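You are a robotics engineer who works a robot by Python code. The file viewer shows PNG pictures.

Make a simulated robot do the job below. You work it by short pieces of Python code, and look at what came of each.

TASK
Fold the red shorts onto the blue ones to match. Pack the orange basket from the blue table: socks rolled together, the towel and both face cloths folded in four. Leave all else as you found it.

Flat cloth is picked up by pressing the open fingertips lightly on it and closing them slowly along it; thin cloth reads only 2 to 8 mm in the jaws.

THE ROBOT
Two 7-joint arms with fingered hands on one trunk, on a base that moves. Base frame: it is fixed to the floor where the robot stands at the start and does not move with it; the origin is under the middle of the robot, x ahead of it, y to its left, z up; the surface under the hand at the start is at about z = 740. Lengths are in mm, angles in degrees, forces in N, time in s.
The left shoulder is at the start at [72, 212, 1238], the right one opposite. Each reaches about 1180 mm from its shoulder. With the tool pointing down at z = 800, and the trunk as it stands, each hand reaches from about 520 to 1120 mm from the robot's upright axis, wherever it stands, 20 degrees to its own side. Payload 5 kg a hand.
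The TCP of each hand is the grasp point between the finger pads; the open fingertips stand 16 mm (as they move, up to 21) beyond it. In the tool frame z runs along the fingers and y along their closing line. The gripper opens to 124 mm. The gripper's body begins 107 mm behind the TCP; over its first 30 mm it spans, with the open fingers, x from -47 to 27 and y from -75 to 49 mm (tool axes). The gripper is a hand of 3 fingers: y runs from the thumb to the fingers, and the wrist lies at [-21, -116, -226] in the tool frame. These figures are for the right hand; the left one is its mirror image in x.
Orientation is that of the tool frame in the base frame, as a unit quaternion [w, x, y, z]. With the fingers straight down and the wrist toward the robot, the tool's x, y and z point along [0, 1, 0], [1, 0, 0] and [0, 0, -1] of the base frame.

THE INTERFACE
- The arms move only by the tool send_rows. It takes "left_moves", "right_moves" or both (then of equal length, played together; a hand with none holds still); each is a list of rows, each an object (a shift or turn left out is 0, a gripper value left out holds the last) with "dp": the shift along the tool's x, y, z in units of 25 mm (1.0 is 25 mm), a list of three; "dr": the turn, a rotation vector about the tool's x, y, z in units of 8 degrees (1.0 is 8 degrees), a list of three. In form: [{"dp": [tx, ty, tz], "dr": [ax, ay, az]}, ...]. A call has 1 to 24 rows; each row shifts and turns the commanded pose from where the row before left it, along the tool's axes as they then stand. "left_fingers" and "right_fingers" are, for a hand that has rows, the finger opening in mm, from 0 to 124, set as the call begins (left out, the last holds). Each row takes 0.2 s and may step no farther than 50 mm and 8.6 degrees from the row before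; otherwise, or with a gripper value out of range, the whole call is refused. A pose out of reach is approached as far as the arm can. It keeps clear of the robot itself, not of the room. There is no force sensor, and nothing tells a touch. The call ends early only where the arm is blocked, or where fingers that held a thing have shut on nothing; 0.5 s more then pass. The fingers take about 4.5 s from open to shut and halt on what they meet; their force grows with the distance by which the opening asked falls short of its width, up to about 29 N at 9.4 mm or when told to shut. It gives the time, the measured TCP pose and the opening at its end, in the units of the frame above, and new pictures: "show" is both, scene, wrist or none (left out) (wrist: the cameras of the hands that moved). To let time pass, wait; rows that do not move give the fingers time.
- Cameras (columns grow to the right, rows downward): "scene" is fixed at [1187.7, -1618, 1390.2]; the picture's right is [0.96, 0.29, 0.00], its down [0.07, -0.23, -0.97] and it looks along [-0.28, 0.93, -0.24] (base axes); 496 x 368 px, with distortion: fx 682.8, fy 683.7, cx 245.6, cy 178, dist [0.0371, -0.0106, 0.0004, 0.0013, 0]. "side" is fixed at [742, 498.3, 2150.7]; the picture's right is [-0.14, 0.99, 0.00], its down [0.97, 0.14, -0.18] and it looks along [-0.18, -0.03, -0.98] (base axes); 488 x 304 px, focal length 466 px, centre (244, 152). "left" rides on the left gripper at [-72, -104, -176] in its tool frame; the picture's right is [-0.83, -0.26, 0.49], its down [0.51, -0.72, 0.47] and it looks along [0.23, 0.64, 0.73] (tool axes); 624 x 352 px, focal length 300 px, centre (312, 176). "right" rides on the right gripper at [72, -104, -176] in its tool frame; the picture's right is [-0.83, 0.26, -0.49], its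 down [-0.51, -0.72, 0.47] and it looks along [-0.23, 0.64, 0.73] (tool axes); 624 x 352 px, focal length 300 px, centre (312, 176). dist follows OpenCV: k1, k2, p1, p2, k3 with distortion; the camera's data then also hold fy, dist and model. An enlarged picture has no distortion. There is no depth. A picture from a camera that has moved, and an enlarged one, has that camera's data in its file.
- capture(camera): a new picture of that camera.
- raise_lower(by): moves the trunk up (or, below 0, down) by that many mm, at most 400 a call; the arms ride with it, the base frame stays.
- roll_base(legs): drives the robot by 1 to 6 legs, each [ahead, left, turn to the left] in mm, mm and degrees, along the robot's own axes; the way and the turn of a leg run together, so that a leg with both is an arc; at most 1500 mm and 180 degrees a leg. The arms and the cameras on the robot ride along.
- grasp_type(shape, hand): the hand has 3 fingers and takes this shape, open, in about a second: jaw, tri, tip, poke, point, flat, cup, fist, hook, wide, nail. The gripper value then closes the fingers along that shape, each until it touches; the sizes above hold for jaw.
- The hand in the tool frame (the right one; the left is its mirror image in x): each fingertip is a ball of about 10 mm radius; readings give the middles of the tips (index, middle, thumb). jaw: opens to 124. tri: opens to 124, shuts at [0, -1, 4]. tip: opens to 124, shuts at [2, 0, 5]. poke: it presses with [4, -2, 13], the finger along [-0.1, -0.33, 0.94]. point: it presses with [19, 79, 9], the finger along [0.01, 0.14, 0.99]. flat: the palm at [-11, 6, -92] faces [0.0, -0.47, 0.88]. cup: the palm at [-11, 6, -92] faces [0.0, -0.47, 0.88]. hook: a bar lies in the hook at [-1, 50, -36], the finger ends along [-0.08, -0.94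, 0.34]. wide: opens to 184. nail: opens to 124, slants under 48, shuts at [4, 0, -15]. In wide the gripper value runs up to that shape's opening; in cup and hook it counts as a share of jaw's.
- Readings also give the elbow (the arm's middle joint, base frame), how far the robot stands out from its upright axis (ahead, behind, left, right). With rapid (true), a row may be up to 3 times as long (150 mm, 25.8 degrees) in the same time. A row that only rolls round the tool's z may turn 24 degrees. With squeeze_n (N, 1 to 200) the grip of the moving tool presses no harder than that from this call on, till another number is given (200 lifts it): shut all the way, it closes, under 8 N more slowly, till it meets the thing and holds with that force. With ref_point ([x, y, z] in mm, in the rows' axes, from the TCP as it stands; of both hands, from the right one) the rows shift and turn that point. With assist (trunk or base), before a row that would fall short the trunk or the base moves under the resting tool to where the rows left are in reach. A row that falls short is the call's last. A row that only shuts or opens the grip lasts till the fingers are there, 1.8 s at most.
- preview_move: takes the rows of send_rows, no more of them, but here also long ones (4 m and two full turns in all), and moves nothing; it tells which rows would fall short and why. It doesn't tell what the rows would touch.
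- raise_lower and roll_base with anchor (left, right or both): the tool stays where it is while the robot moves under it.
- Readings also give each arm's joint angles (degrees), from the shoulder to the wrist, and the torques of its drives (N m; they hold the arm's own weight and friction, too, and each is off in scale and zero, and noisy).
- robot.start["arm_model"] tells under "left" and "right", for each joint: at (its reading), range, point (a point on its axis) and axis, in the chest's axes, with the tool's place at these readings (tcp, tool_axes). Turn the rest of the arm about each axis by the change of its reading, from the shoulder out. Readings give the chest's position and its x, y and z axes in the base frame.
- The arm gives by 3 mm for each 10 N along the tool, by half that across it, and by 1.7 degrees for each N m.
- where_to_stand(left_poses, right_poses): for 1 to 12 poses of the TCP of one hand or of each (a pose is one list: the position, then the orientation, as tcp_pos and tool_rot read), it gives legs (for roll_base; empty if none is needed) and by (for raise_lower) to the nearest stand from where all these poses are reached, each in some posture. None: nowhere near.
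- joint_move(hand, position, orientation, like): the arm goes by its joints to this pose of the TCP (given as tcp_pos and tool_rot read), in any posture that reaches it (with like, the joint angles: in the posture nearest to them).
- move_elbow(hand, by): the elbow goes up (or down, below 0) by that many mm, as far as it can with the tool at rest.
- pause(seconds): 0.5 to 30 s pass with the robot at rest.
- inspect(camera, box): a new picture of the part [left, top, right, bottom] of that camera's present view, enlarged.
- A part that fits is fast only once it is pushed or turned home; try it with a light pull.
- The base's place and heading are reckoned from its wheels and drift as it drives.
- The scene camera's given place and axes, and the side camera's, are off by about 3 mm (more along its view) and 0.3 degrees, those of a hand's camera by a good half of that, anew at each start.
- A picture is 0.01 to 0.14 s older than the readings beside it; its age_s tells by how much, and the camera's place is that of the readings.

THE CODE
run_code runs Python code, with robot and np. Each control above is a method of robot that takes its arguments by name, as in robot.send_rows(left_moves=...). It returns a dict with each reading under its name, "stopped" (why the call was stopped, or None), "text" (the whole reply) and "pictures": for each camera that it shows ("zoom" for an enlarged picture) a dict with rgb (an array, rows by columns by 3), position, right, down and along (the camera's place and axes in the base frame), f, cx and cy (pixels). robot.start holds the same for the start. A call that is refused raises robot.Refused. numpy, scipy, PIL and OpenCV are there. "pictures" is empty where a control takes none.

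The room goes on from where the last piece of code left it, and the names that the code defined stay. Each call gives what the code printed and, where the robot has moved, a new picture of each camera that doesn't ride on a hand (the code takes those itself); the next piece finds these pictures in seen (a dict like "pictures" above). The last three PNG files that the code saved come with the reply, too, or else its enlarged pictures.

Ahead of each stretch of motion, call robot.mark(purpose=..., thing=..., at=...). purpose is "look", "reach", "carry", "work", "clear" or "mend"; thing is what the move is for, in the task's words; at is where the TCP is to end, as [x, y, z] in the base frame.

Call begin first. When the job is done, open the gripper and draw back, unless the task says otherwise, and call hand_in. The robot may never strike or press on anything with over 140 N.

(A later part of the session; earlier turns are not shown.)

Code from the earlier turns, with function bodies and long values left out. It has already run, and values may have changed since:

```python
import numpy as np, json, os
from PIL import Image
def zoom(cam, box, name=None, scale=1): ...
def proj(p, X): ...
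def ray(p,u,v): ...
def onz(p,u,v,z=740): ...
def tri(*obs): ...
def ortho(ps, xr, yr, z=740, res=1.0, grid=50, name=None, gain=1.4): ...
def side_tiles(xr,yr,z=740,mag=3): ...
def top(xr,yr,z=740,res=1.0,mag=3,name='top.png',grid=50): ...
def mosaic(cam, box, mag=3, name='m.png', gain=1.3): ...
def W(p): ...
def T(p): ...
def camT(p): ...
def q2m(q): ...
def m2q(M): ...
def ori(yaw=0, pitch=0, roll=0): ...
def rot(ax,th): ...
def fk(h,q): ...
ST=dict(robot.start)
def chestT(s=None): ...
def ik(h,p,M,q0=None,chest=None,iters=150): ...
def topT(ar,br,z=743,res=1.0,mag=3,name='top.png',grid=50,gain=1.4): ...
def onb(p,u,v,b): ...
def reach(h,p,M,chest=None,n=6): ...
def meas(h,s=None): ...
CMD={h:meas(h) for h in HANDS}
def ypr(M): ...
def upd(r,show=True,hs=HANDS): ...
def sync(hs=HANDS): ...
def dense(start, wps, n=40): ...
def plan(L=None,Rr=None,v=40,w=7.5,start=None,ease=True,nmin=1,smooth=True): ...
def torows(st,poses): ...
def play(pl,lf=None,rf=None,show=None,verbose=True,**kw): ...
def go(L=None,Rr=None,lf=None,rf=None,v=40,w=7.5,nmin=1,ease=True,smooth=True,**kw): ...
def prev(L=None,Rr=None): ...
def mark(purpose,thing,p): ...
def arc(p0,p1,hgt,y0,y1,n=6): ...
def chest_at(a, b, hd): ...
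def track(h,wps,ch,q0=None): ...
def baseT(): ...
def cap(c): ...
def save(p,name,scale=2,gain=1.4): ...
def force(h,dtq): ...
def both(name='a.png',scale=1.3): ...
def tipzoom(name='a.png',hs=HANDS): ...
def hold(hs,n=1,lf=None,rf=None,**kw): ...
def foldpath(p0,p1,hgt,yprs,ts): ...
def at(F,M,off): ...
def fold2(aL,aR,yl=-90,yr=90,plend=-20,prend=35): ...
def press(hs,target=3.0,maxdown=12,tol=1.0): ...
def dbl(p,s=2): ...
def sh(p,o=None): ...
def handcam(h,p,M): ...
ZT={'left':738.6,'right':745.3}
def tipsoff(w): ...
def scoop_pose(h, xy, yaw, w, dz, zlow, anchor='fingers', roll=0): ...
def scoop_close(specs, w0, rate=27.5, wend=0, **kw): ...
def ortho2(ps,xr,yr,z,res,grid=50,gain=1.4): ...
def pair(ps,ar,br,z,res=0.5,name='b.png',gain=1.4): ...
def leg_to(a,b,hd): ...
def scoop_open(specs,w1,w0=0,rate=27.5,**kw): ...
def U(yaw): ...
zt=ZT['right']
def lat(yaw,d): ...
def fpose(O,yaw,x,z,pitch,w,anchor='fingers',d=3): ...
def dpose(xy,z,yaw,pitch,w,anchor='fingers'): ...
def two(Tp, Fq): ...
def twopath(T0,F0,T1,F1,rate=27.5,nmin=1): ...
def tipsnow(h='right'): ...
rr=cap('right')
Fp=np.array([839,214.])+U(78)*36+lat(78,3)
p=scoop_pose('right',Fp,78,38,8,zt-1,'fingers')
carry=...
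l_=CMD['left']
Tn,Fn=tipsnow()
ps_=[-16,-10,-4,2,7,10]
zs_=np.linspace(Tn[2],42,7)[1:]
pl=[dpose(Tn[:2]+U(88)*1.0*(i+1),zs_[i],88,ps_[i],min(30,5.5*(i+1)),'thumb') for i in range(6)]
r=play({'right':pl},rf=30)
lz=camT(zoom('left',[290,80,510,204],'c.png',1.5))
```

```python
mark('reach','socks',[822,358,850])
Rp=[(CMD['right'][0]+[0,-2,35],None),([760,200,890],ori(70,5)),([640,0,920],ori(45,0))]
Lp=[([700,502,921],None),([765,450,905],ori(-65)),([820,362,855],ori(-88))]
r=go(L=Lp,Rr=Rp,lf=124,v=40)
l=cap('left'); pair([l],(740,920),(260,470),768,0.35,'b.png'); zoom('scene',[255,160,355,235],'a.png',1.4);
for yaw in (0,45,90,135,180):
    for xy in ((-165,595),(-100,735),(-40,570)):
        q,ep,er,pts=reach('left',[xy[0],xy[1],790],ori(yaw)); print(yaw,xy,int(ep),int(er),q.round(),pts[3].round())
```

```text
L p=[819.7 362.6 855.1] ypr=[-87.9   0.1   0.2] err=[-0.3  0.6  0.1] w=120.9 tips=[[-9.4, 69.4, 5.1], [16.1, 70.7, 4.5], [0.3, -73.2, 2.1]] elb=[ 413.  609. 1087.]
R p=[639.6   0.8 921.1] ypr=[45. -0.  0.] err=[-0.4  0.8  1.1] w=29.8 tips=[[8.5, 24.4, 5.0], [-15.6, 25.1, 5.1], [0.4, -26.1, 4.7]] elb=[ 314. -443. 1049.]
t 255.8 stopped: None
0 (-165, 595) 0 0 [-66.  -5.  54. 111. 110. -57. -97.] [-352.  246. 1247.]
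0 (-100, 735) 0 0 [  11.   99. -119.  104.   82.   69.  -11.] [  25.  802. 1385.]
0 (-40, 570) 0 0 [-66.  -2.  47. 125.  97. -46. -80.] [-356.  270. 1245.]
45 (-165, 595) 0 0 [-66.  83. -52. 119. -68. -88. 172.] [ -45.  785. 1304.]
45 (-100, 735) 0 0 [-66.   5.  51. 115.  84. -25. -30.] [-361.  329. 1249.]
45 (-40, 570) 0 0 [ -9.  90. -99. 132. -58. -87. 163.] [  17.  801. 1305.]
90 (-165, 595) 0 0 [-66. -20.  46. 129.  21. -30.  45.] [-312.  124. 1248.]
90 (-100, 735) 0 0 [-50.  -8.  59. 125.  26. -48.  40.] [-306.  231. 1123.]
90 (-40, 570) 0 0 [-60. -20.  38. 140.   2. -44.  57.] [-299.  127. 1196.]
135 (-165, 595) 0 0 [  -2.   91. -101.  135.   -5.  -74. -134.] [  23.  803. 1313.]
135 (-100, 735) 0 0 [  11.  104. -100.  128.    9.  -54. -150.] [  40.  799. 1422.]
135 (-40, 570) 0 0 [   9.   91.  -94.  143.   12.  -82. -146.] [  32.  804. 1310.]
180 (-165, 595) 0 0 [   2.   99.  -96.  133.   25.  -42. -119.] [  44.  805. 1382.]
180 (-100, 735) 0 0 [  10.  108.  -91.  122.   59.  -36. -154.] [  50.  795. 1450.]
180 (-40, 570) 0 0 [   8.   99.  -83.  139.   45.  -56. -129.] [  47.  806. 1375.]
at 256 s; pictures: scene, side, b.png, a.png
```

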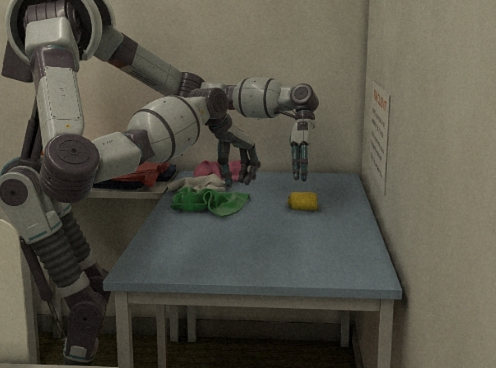

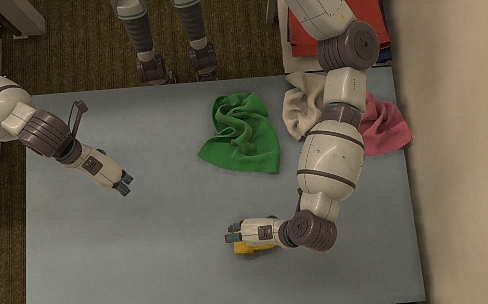

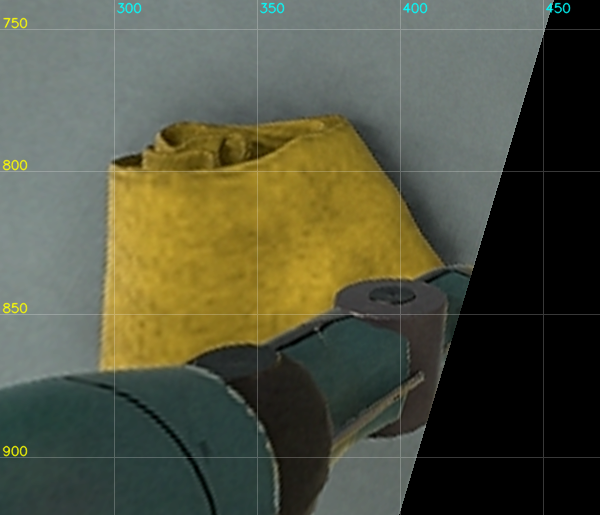

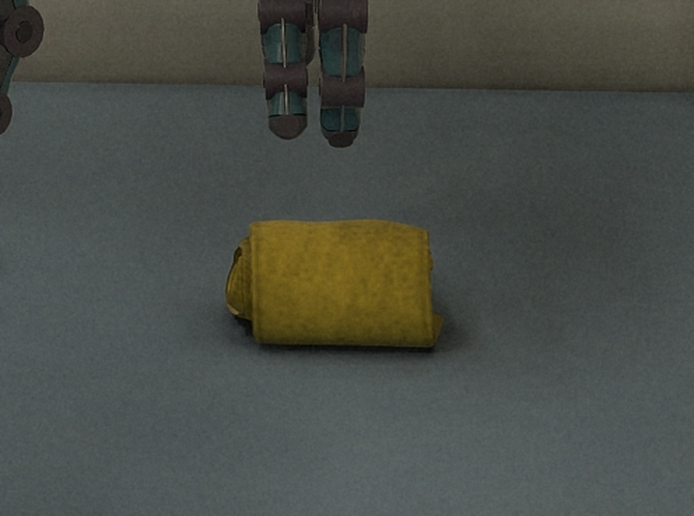

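```python
p=scoop_pose('left',(829,356),-96,121,0,ZT['left']+1.5,'mid')
mark('reach','socks',p[0])
r=go(L=[(p[0]+[-2,2,55],p[1]),p],v=18,verbose=True)
mark('work','socks',p[0])
r=hold(('left',),2,lf=36)
zoom('scene',[255,160,355,235],'a.png',1.4);
mark('carry','socks',[-152,562,790])
r=go(L=[(p[0]+[0,0,20],None),(p[0]+[-8,3,70],None)],v=14)
zoom('scene',[250,140,360,222],'b.png',1.4); tipzoom('c.png',('left',));
```

```text
L p=[829.  355.3 754.8] ypr=[-96.    0.8  -0.2] err=[0.1 0.  0.4] w=120.9 tips=[[-9.4, 69.4, 5.1], [16.1, 70.7, 4.5], [0.3, -73.2, 2.1]] elb=[ 437.  554. 1066.]
t 257.6 stopped: None
L p=[828.7 355.2 754.7] ypr=[-96.    0.8  -0.2] err=[-0.2 -0.1  0.3] w=22.9 tips=[[-7.6, 18.2, 3.7], [16.1, 19.6, 4.3], [0.1, -22.4, 2.8]] elb=[ 437.  554. 1066.]
t 260.4 stopped: None
L p=[820.6 358.5 824.8] ypr=[-95.9   0.8  -0.2] err=[-0.4  0.2  0.4] w=19.8 tips=[[-7.5, 17.3, 4.8], [15.9, 18.1, 4.9], [0.3, -24.0, 3.8]] elb=[ 426.  585. 1082.]
t 262.8 stopped: None
at 263 s; pictures: scene, side, a.png, b.png, c.png
```

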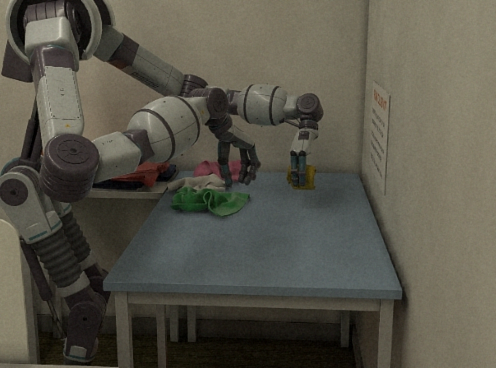

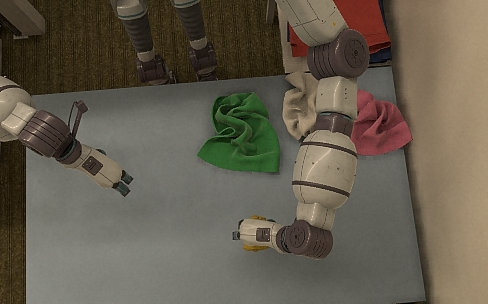

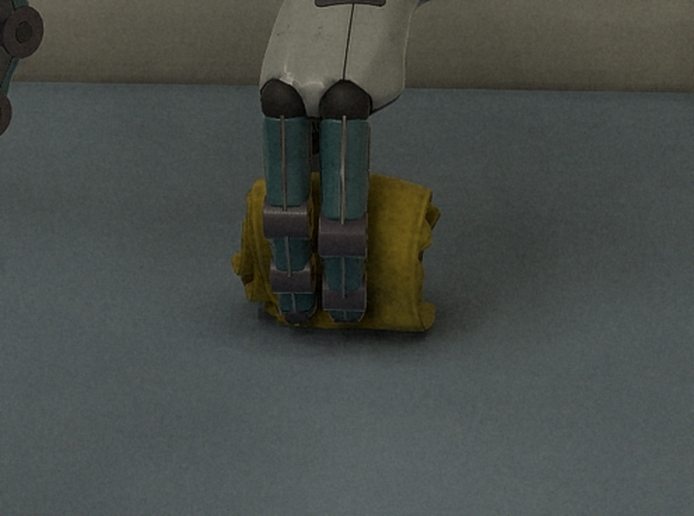

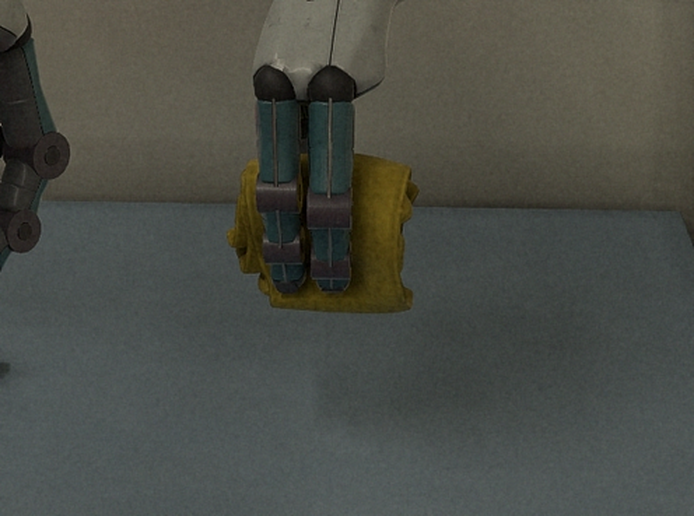

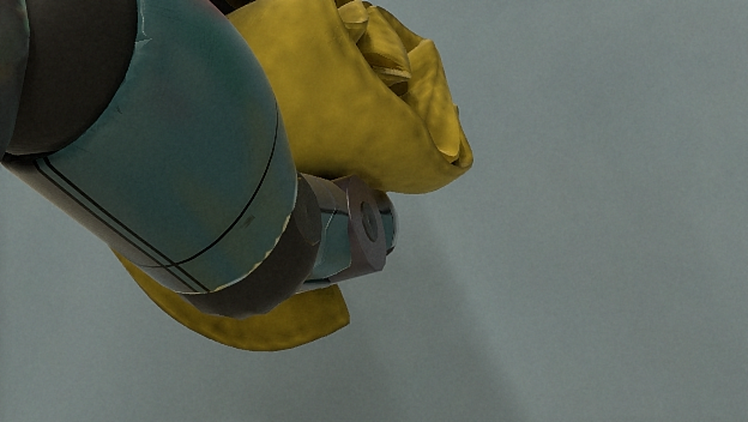

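```python
def rel2T(ah,lf,z,base=None):
    x,y,h=baseT() if base is None else base; v=U(h)*ah+lat(h,lf); return np.array([x+v[0],y+v[1],z])
def T2rel(p,base):
    d=np.array(p[:2])-np.array(base[:2]); return np.array([d@U(base[2]),d@lat(base[2],1)])
def simpath(h,wps,verbose=True):
    pl=plan(**({'L':wps} if h=='left' else {'Rr':wps}))[h]; q=ST[h+'_joint angles']; out=[]
    for p,M in pl:
        q,ep,er,pts=ik(h,p,M,q); out.append((ep,pts[3],pts[5],q))
    if verbose: print(h,'maxerr',round(max(o[0] for o in out)),'elbow max b',round(max(o[1][1] for o in out)),'min z',round(min(o[1][2] for o in out)),'end elbow',out[-1][1].round(),'q',out[-1][3].round())
    return out
B1=(90,100,88)
rel=T2rel([-152,565],B1); print(rel)
for yr in (-88,2):
    o=simpath('left',[([700,400,920],ori(-80 if yr<0 else -50)),(rel2T(rel[0],rel[1],950),ori(baseT()[2]+yr))])
    print(T2rel(o[-1][1],baseT()))
```

```text
[456.3 258.1]
left maxerr 0 elbow max b 789 min z 1083 end elbow [ 144.  789. 1198.] q [ 43.  72. -42. 124.  97. -63. -50.]
[136.3 661. ]
left maxerr 2 elbow max b 777 min z 1080 end elbow [ 119.  777. 1160.] q [ 30.  69. -38. 144.  27. -78.  67.]
[109.4 652.8]
at 263 s; pictures: none, as the robot has not moved
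```

```python
wp=[([760,345,900],ori(-88)),(rel2T(545,140,950),ori(baseT()[2]-85))]
o=simpath('left',wp); e=T2rel(o[-1][1],baseT()); print(e,np.linalg.norm(e))
if np.linalg.norm(e)<640:
    r=go(L=wp,v=35)
    print(leg_to(60,50,90))
    r=robot.roll_base(legs=[leg_to(60,50,90)]); upd(r); sync(); print(baseT(),ST['stands out'])
    l,rr=both('c.png')
```

```text
left maxerr 0 elbow max b 720 min z 1083 end elbow [ 273.  720. 1109.] q [ 55.  52. -48. 116.  85. -70. -36.]
[253.3 573.8] 627.208275247936
L p=[625.9 335.5 949.6] ypr=[-76.3  -0.1  -0.1] err=[-0.3  0.4 -0.4] w=19.8 tips=[[-7.5, 17.3, 4.8], [15.9, 18.1, 4.9], [0.3, -24.0, 3.8]] elb=[ 273.  722. 1113.]
t 264.9 stopped: None
[-88.14141739268405, -6.430554215909327, 81.4]
L p=[-92.9 593.7 949.3] ypr=[ 6.2 -0.  -0.2] err=[-719.1  258.6   -0.7] w=19.2 tips=[[-7.5, 17.3, 4.8], [16.5, 16.3, 4.5], [2.2, -24.0, 4.4]] elb=[-521.  294. 1112.]
R p=[241.  564.7 920.6] ypr=[127.6  -0.   -0.1] err=[-399.   564.7    0.6] w=29.8 tips=[[8.5, 24.4, 5.0], [-15.6, 25.1, 5.1], [0.4, -26.1, 4.7]] elb=[ 640.  185. 1049.]
t 282.3 stopped: None
[54.8 48.3 91.3] [620.0, 260.0, 670.0, 680.0]
at 284 s; pictures: scene, side, c.png
```

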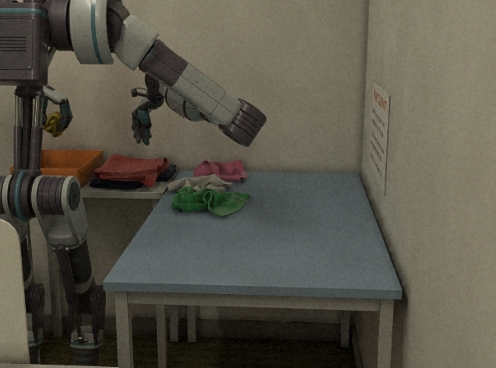

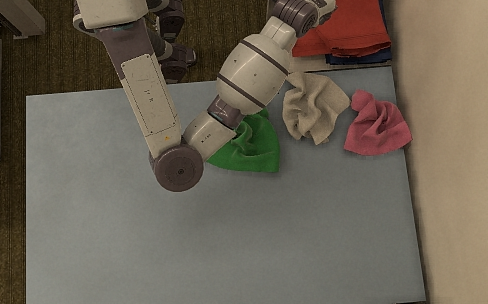

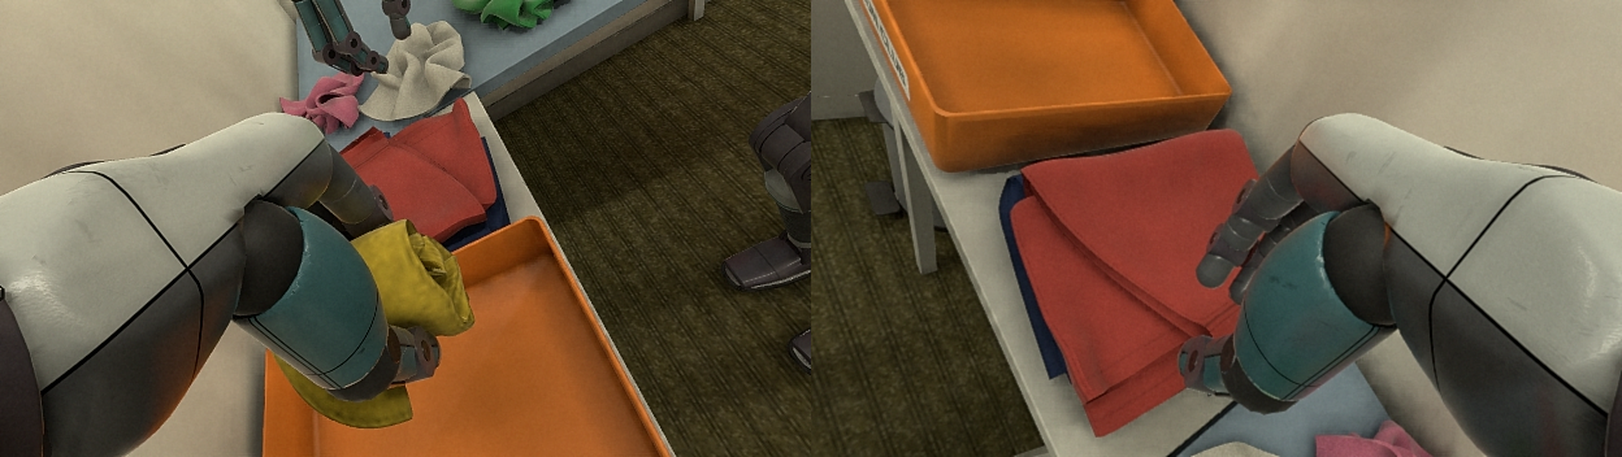

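```python
print(tri((l,541/1.3,217/1.3),(rr,934/1.3-624,113/1.3)))
pair([l,rr],(-280,100),(450,870),[814,821],0.7,'a.png')
```

```text
(array([  8.5, 502.1, 819.2]), [3.640561607065152, 3.640561607065055])
at 284 s; pictures: a.png
```

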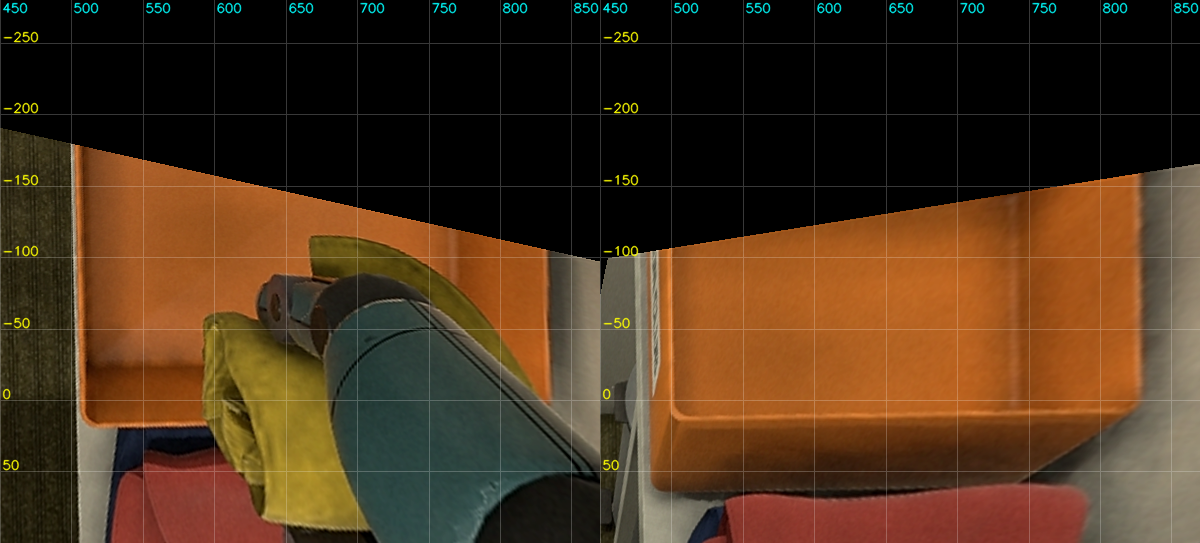

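```python
mark('carry','socks',[-158,574,763])
r=go(L=[([-145,577,890],ori(1)),([-158,574,820],ori(0)),([-158,574,763],ori(0))],v=20)
mark('clear','socks',[-140,580,930])
r=go(L=[([-150,574,764],None)],lf=84,nmin=11,ease=False)
r=go(L=[([-148,574,820],None),([-140,578,870],None),([-150,570,950],None)],v=24)
l,rr=both('c.png'); tipzoom('a.png',('left',))
```

```text
L p=[-157.4  573.8  762.8] ypr=[ 0.2 -0.1 -0.2] err=[ 0.6 -0.2 -0.2] w=18.9 tips=[[-7.5, 17.3, 4.8], [16.5, 16.3, 4.5], [0.1, -24.5, 3.7]] elb=[-521.  239. 1073.]
t 287.6 stopped: None
L p=[-149.5  573.8  765. ] ypr=[ 0.2 -0.1 -0.2] err=[ 0.5 -0.2  1. ] w=84.6 tips=[[-9.3, 50.8, 4.8], [15.7, 50.2, 5.1], [-0.1, -53.3, 4.1]] elb=[-519.  241. 1071.]
t 291.4 stopped: None
L p=[-149.4  570.1  950.1] ypr=[-0.1  0.2 -0. ] err=[0.6 0.1 0.1] w=84.6 tips=[[-9.3, 50.8, 4.8], [15.7, 50.2, 5.1], [-0.1, -53.3, 4.1]] elb=[-553.  257. 1138.]
t 294.0 stopped: None
at 294 s; pictures: scene, side, c.png, a.png
```

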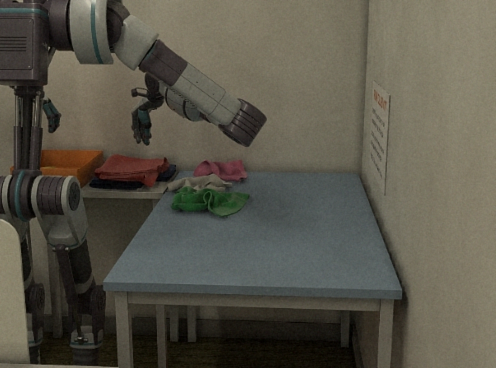

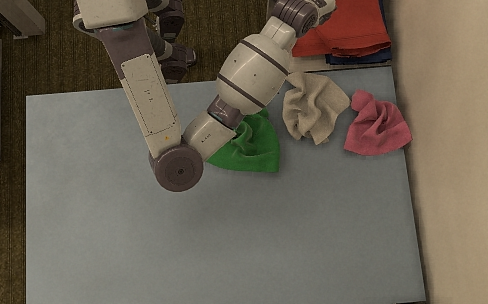

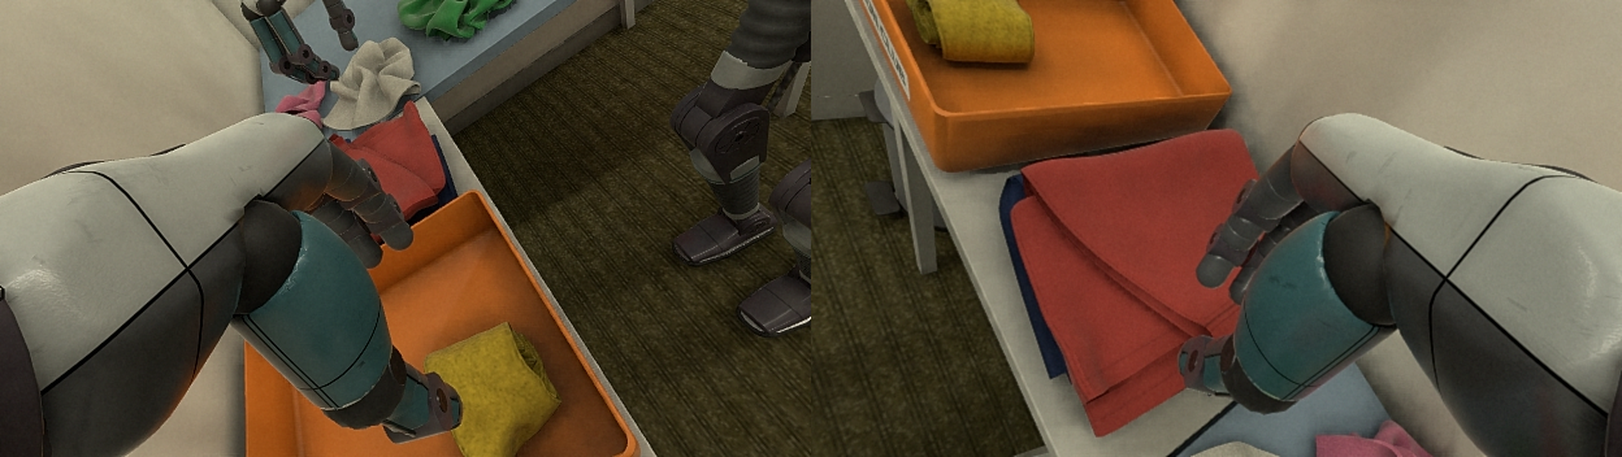

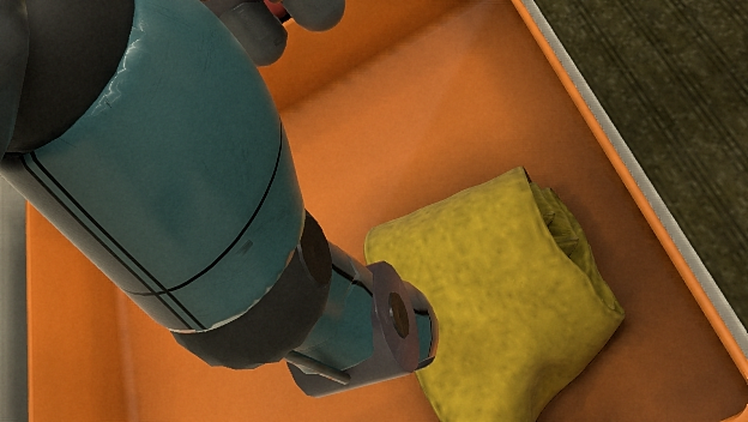

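```python
mark('reach','towel',[600,330,950])
hd=baseT()[2]
Lp=[(rel2T(540,190,955),ori(hd-15))]; Rp=[(rel2T(530,-120,945),ori(hd+12))]
o=simpath('left',Lp); print(T2rel(o[-1][1],baseT()))
r=go(L=Lp,Rr=Rp,lf=40,rf=40,v=40,w=8)
r=robot.roll_base(legs=[leg_to(60,90,0)]); upd(r); sync(); print(baseT(),ST['stands out'])
l,rr=both('c.png'); ps,raw=topT((340,720),(150,880),750,0.6,name='a.png',mag=4)
```

```text
left maxerr 0 elbow max b 251 min z 1105 end elbow [-550.  221. 1105.] q [ 43.  58. -42. 134.  36. -75.  45.]
[186.2 600.2]
L p=[-147.2  583.9  955.9] ypr=[76.7  0.  -0.2] err=[0.2 0.  0.9] w=38.8 tips=[[-8.0, 29.3, 4.8], [15.5, 29.6, 3.0], [-0.8, -31.2, 3.8]] elb=[-548.  220. 1103.]
R p=[163.5 580.6 945. ] ypr=[103.1   0.1   0.2] err=[ 0.8 -0.3  0. ] w=38.8 tips=[[7.5, 30.2, 5.3], [-16.9, 29.2, 5.3], [-0.3, -31.8, 4.9]] elb=[530. 243. 967.]
t 296.7 stopped: None
L p=[602.5 279.7 956. ] ypr=[-15.5   0.   -0.2] err=[ 749.9 -304.1    1. ] w=38.8 tips=[[-8.0, 29.3, 4.8], [15.5, 29.6, 3.0], [-0.8, -31.2, 3.8]] elb=[ 253.  693. 1103.]
R p=[588.7 -30.9 945.3] ypr=[11.2  0.   0.2] err=[ 426.  -611.8    0.3] w=38.8 tips=[[7.5, 30.2, 5.3], [-16.9, 29.2, 5.3], [-0.3, -31.8, 4.9]] elb=[ 239. -387.  967.]
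t 301.1 stopped: None
[61.5 94.7 -0.6] [620.0, 260.0, 690.0, 570.0]
at 301 s; pictures: scene, side, c.png, a.png
```

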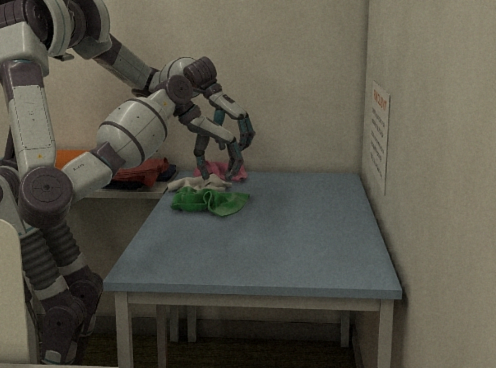

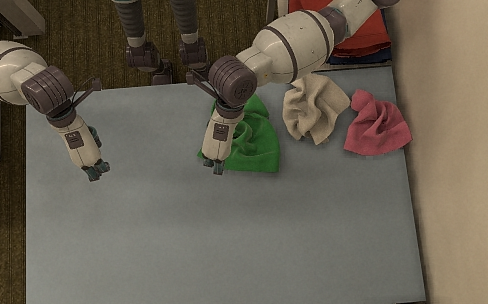

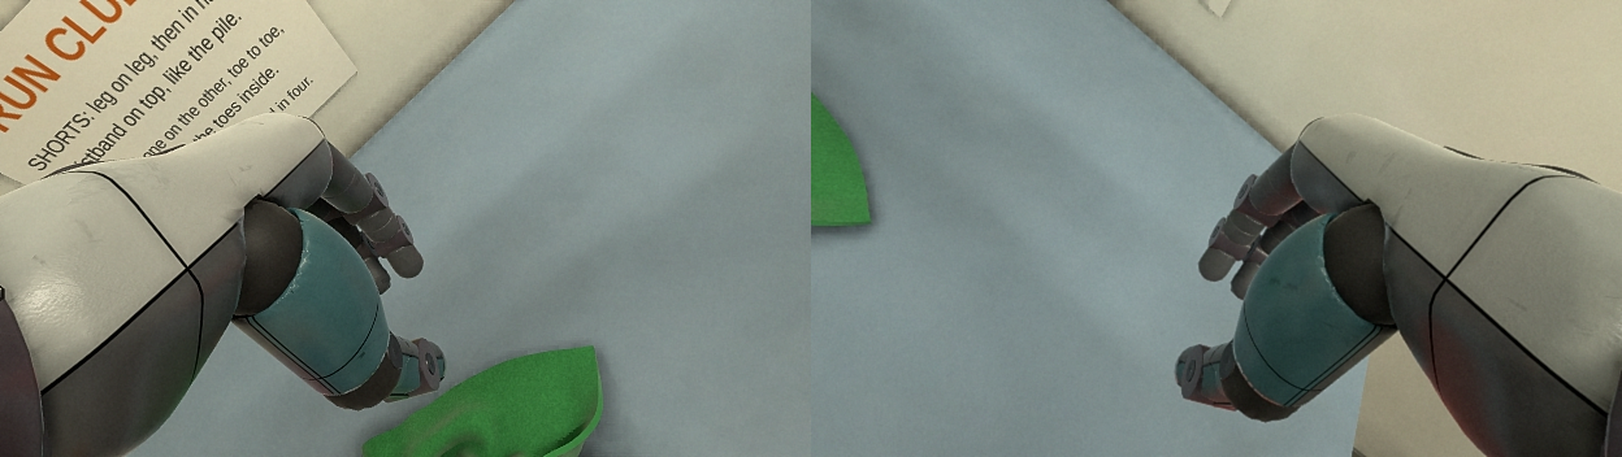

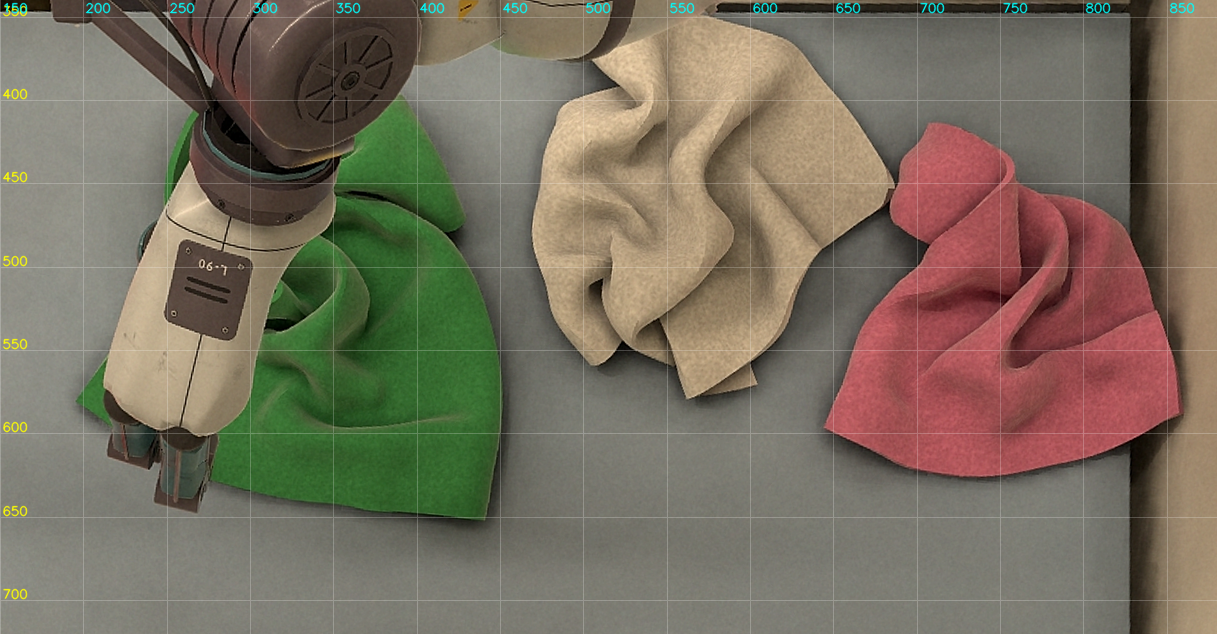

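```python
import inspect as _i
l,rr=both('a.png',1.3)
ps,raw=topT([300,760],[100,880],z=745,res=0.7,mag=4,name='b.png')
m=mosaic('scene',[100,60,400,260],4,'c.png')
print(meas('left'),meas('right'))
```

```text
(array([602.5, 279.7, 956. ]), array([[ 0.3,  1. , -0. ],
       [ 1. , -0.3, -0. ],
       [-0. ,  0. , -1. ]])) (array([588.7, -30.9, 945.3]), array([[-0.2,  1. ,  0. ],
       [ 1. ,  0.2,  0. ],
       [ 0. ,  0. , -1. ]]))
at 301 s; pictures: a.png, b.png, c.png
```

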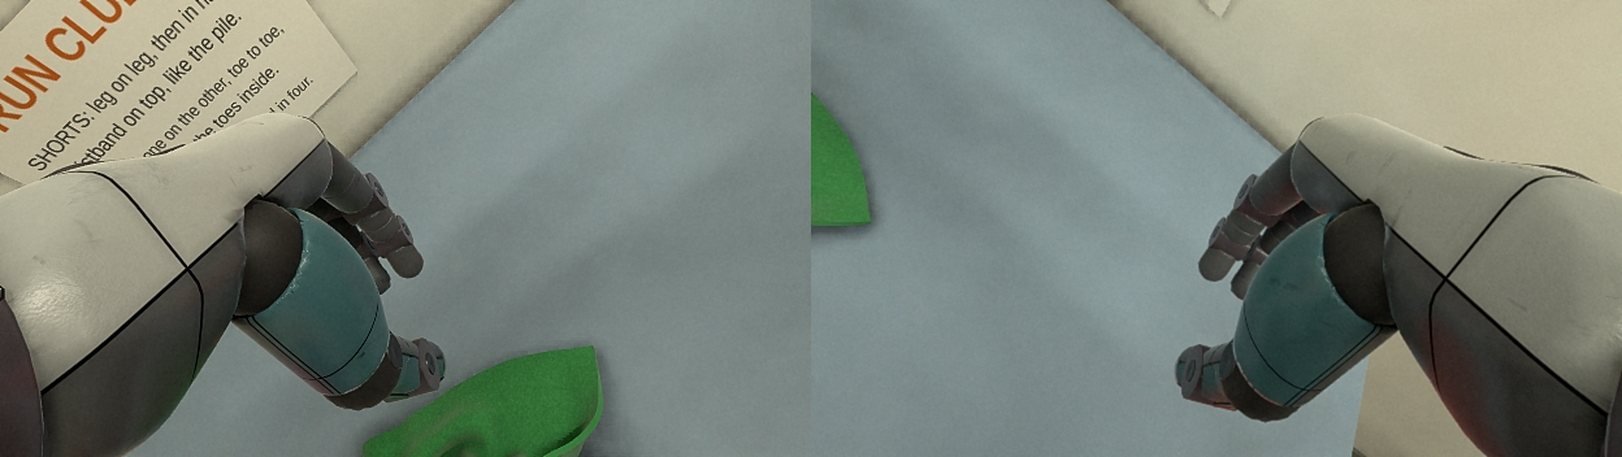

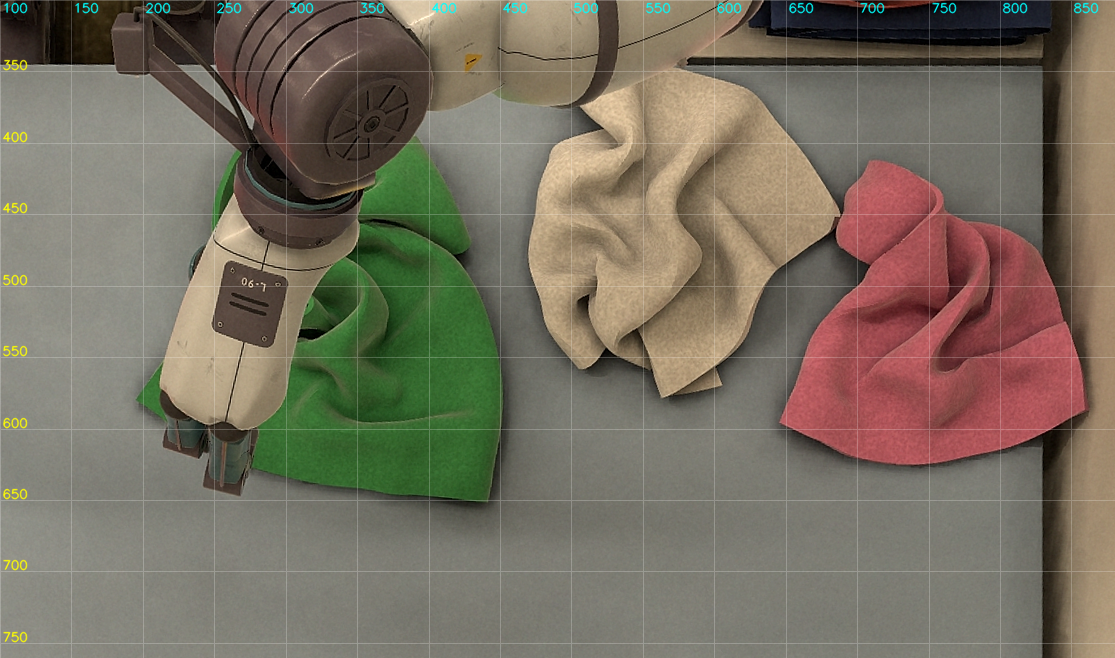

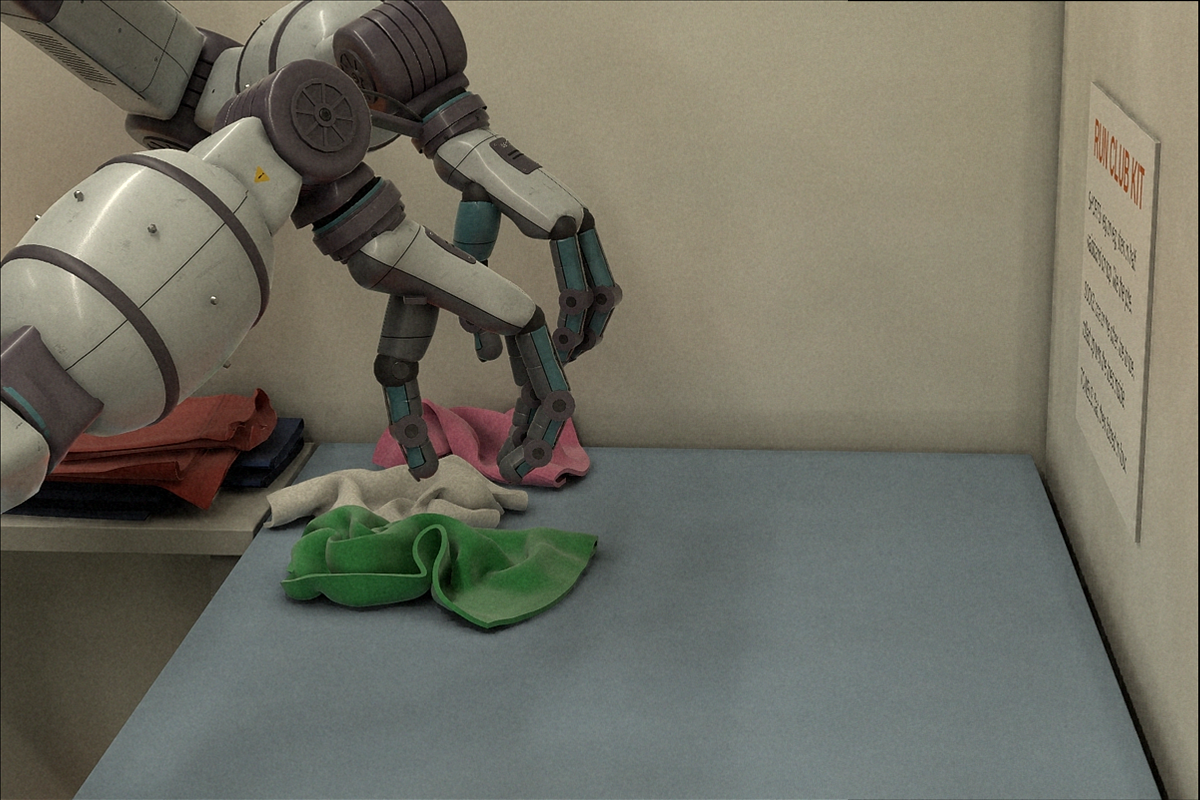

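```python
zl=camT(zoom('left',[400,230,556,318])); zr=camT(zoom('right',[0,130,156,218]))
save({'rgb':np.hstack([zl['rgb'],zr['rgb']])},'a.png',1.3)
print(zl['rgb'].shape)
ms=camT(mosaic('scene',[160,175,260,225],6,'c.png',1.5)); 
Image.open('c.png').resize((1200,600),Image.LANCZOS).save('c.png')
md=camT(mosaic('side',[150,95,250,185],6,'b.png',1.5)); print(md['rgb'].shape)
Image.open('b.png').resize((1200,1080),Image.LANCZOS).save('b.png')
```

```text
(352, 624, 3)
(540, 600, 3)
at 301 s; pictures: a.png, c.png, b.png
```

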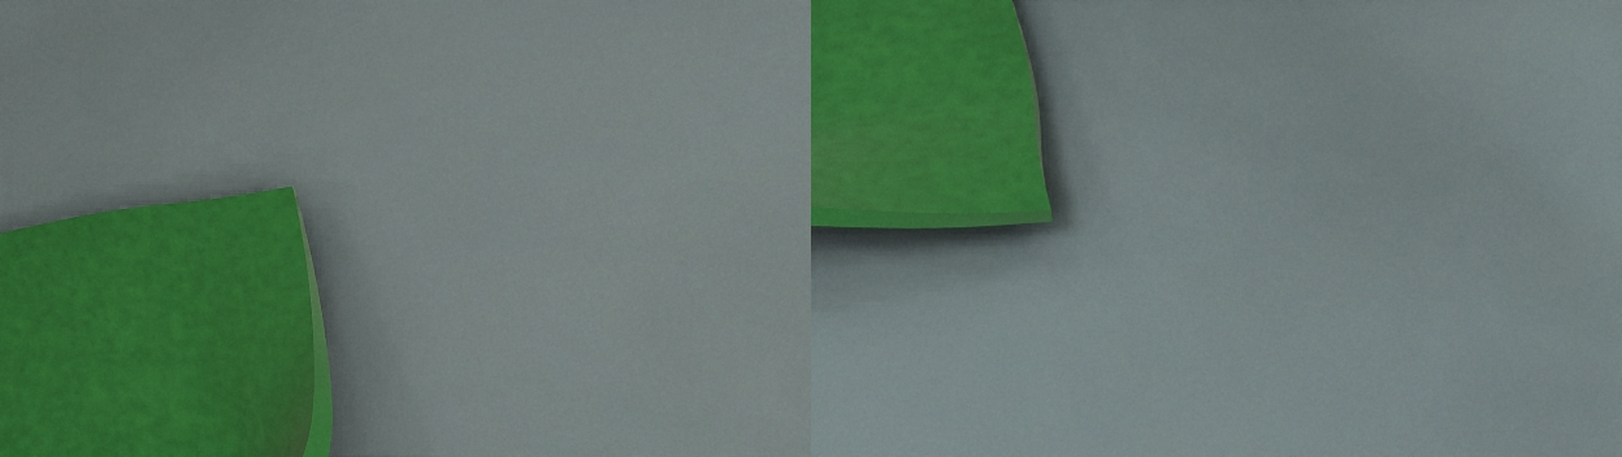

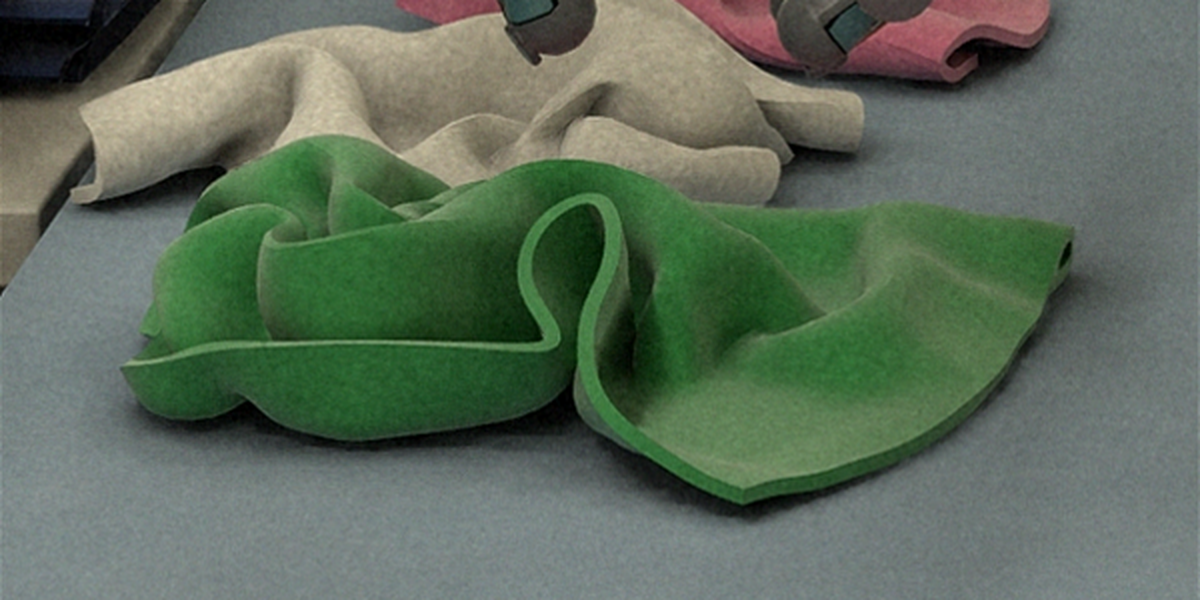

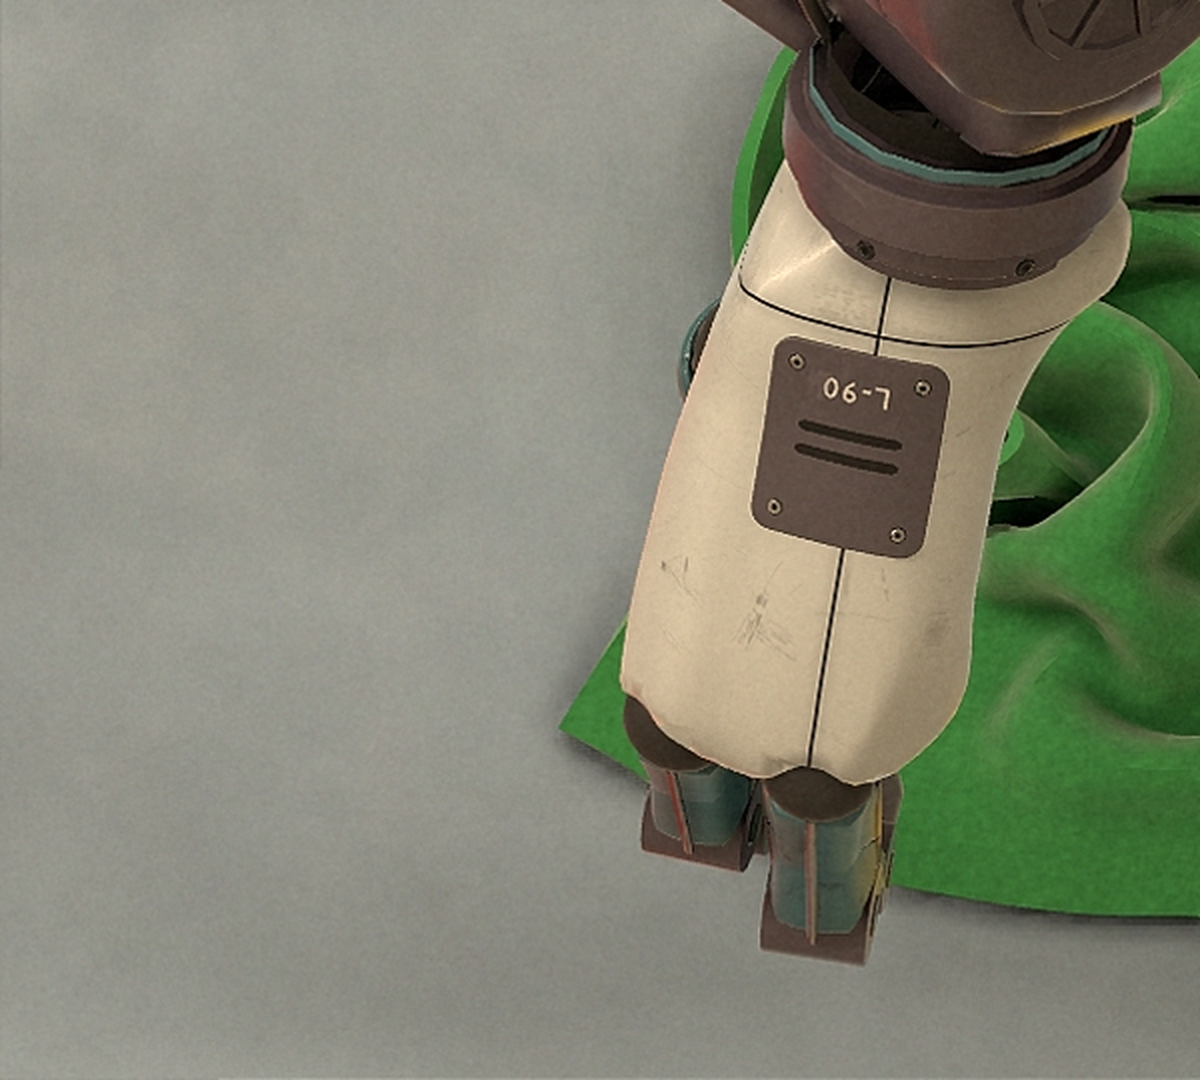

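```python
print(tri((zl,293/1.3,187/1.3),(zr,(1047-811.2)/1.3,211/1.3)))
print('left',onz(zl,293/1.3,187/1.3,ZT['left']+6),'right',onz(zr,(1047-811.2)/1.3,211/1.3,ZT['right']+6))
print('side+scene',tri((md,561/2,727/2),(ms,743/2,490/2)))
z=zoom('scene',[228,180,268,210],'c.png',2.2)
z=zoom('side',[210,140,290,190],'b.png',2.2)
```

```text
(array([573.7, 204.2, 756.9]), [3.257396174578096, 3.2573961745781514])
left [580.2 202.9 744.6] right [571.9 206.7 751.3]
side+scene (array([580. , 196.1, 753.5]), [0.9429724094625331, 0.9429724094625412])
at 301 s; pictures: c.png, b.png
```

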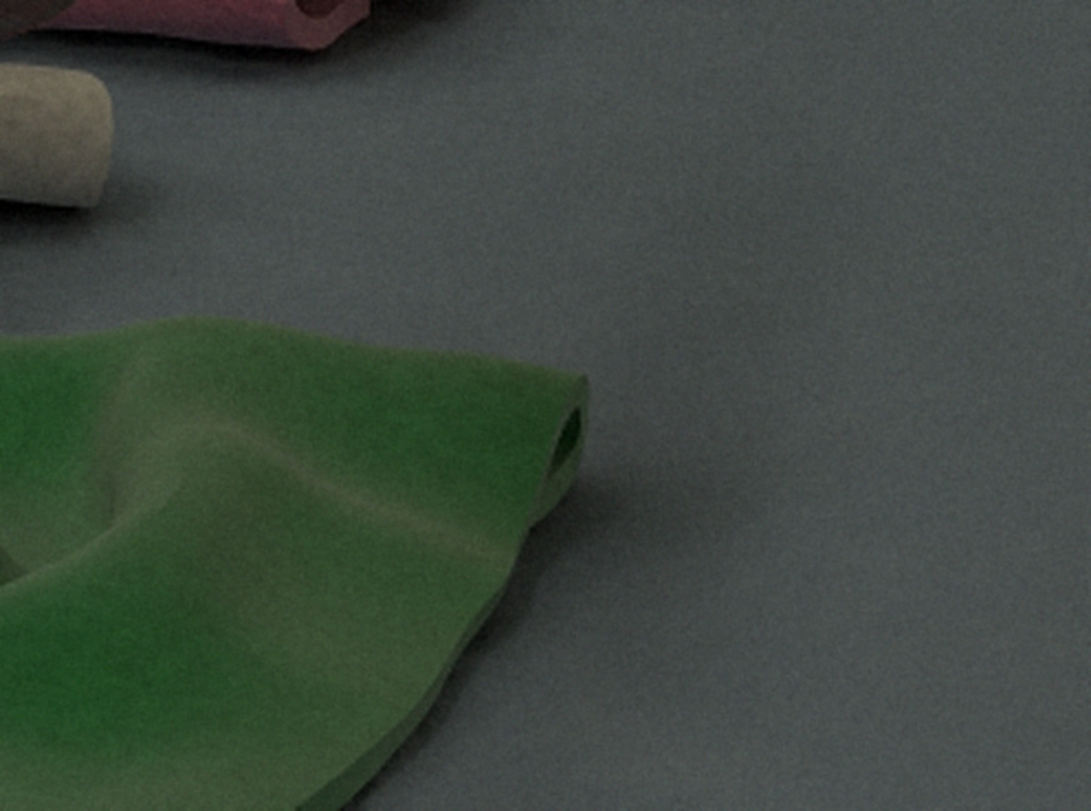

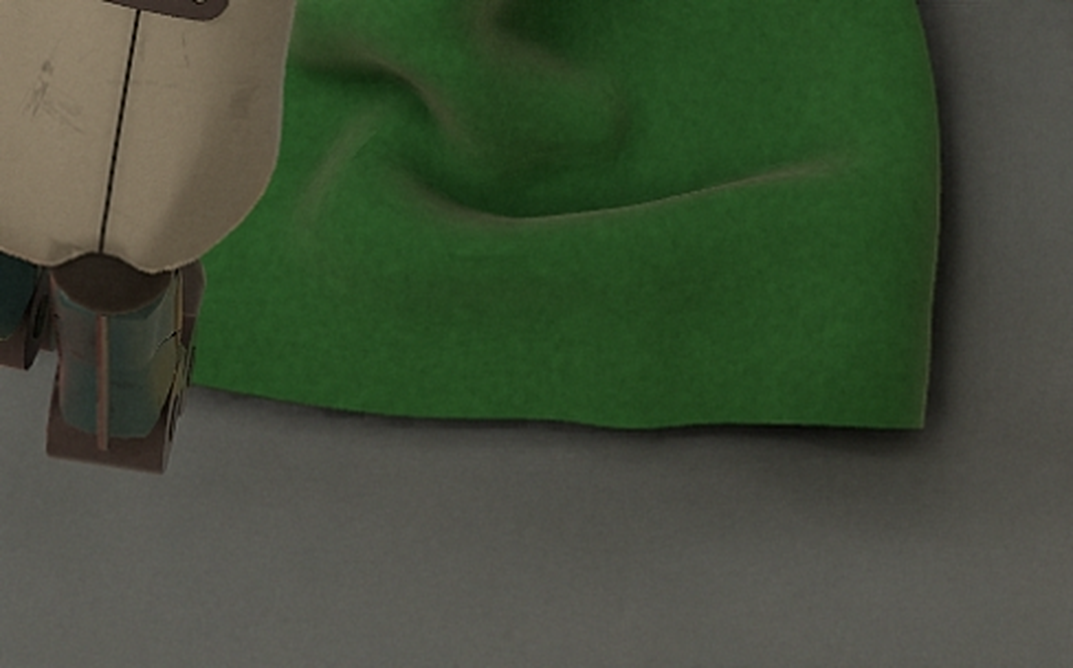

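```python
z=zoom('scene',[165,188,205,218],'c.png',2.2)
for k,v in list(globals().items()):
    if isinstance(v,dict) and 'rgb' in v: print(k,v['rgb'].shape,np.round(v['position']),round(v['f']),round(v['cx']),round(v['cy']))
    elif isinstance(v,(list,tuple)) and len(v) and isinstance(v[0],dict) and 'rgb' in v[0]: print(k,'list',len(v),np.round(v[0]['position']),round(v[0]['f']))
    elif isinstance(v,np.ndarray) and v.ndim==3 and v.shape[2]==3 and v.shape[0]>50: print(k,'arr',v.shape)
import os; print([f for f in os.listdir('.') if f.endswith('png')])
```

```text
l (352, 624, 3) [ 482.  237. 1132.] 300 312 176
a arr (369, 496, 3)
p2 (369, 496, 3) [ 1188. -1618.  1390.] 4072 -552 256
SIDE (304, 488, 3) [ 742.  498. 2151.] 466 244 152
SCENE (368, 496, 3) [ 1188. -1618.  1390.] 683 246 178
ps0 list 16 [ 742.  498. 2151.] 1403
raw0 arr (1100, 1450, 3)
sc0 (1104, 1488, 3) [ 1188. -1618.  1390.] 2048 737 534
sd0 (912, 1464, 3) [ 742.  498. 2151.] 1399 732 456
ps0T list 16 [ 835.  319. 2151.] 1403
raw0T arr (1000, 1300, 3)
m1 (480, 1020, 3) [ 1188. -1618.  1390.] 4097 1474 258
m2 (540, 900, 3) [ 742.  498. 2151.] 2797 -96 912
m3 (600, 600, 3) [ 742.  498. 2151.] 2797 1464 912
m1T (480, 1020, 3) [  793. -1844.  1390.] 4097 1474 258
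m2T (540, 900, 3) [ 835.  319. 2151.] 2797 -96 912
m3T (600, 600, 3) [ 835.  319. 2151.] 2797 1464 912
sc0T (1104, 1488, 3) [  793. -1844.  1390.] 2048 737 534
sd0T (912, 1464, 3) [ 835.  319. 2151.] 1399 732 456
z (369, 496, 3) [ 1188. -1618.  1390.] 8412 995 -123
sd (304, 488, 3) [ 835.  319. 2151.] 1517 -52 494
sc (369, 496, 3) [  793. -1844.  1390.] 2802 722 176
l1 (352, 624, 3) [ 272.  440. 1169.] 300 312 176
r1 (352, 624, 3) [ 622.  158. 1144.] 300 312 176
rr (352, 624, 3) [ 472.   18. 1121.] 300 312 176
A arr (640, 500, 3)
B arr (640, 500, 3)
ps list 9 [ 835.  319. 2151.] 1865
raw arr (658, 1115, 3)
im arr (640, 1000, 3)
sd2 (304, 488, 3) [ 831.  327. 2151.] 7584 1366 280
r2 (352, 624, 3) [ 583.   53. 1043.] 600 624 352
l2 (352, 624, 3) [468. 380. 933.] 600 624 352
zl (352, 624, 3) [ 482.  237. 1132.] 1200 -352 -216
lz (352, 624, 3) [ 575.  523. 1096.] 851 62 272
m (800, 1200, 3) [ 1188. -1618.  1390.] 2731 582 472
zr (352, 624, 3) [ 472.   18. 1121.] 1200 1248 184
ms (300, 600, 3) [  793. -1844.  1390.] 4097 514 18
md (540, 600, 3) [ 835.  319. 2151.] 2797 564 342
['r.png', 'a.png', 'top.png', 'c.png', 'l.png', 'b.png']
at 301 s; pictures: c.png
```

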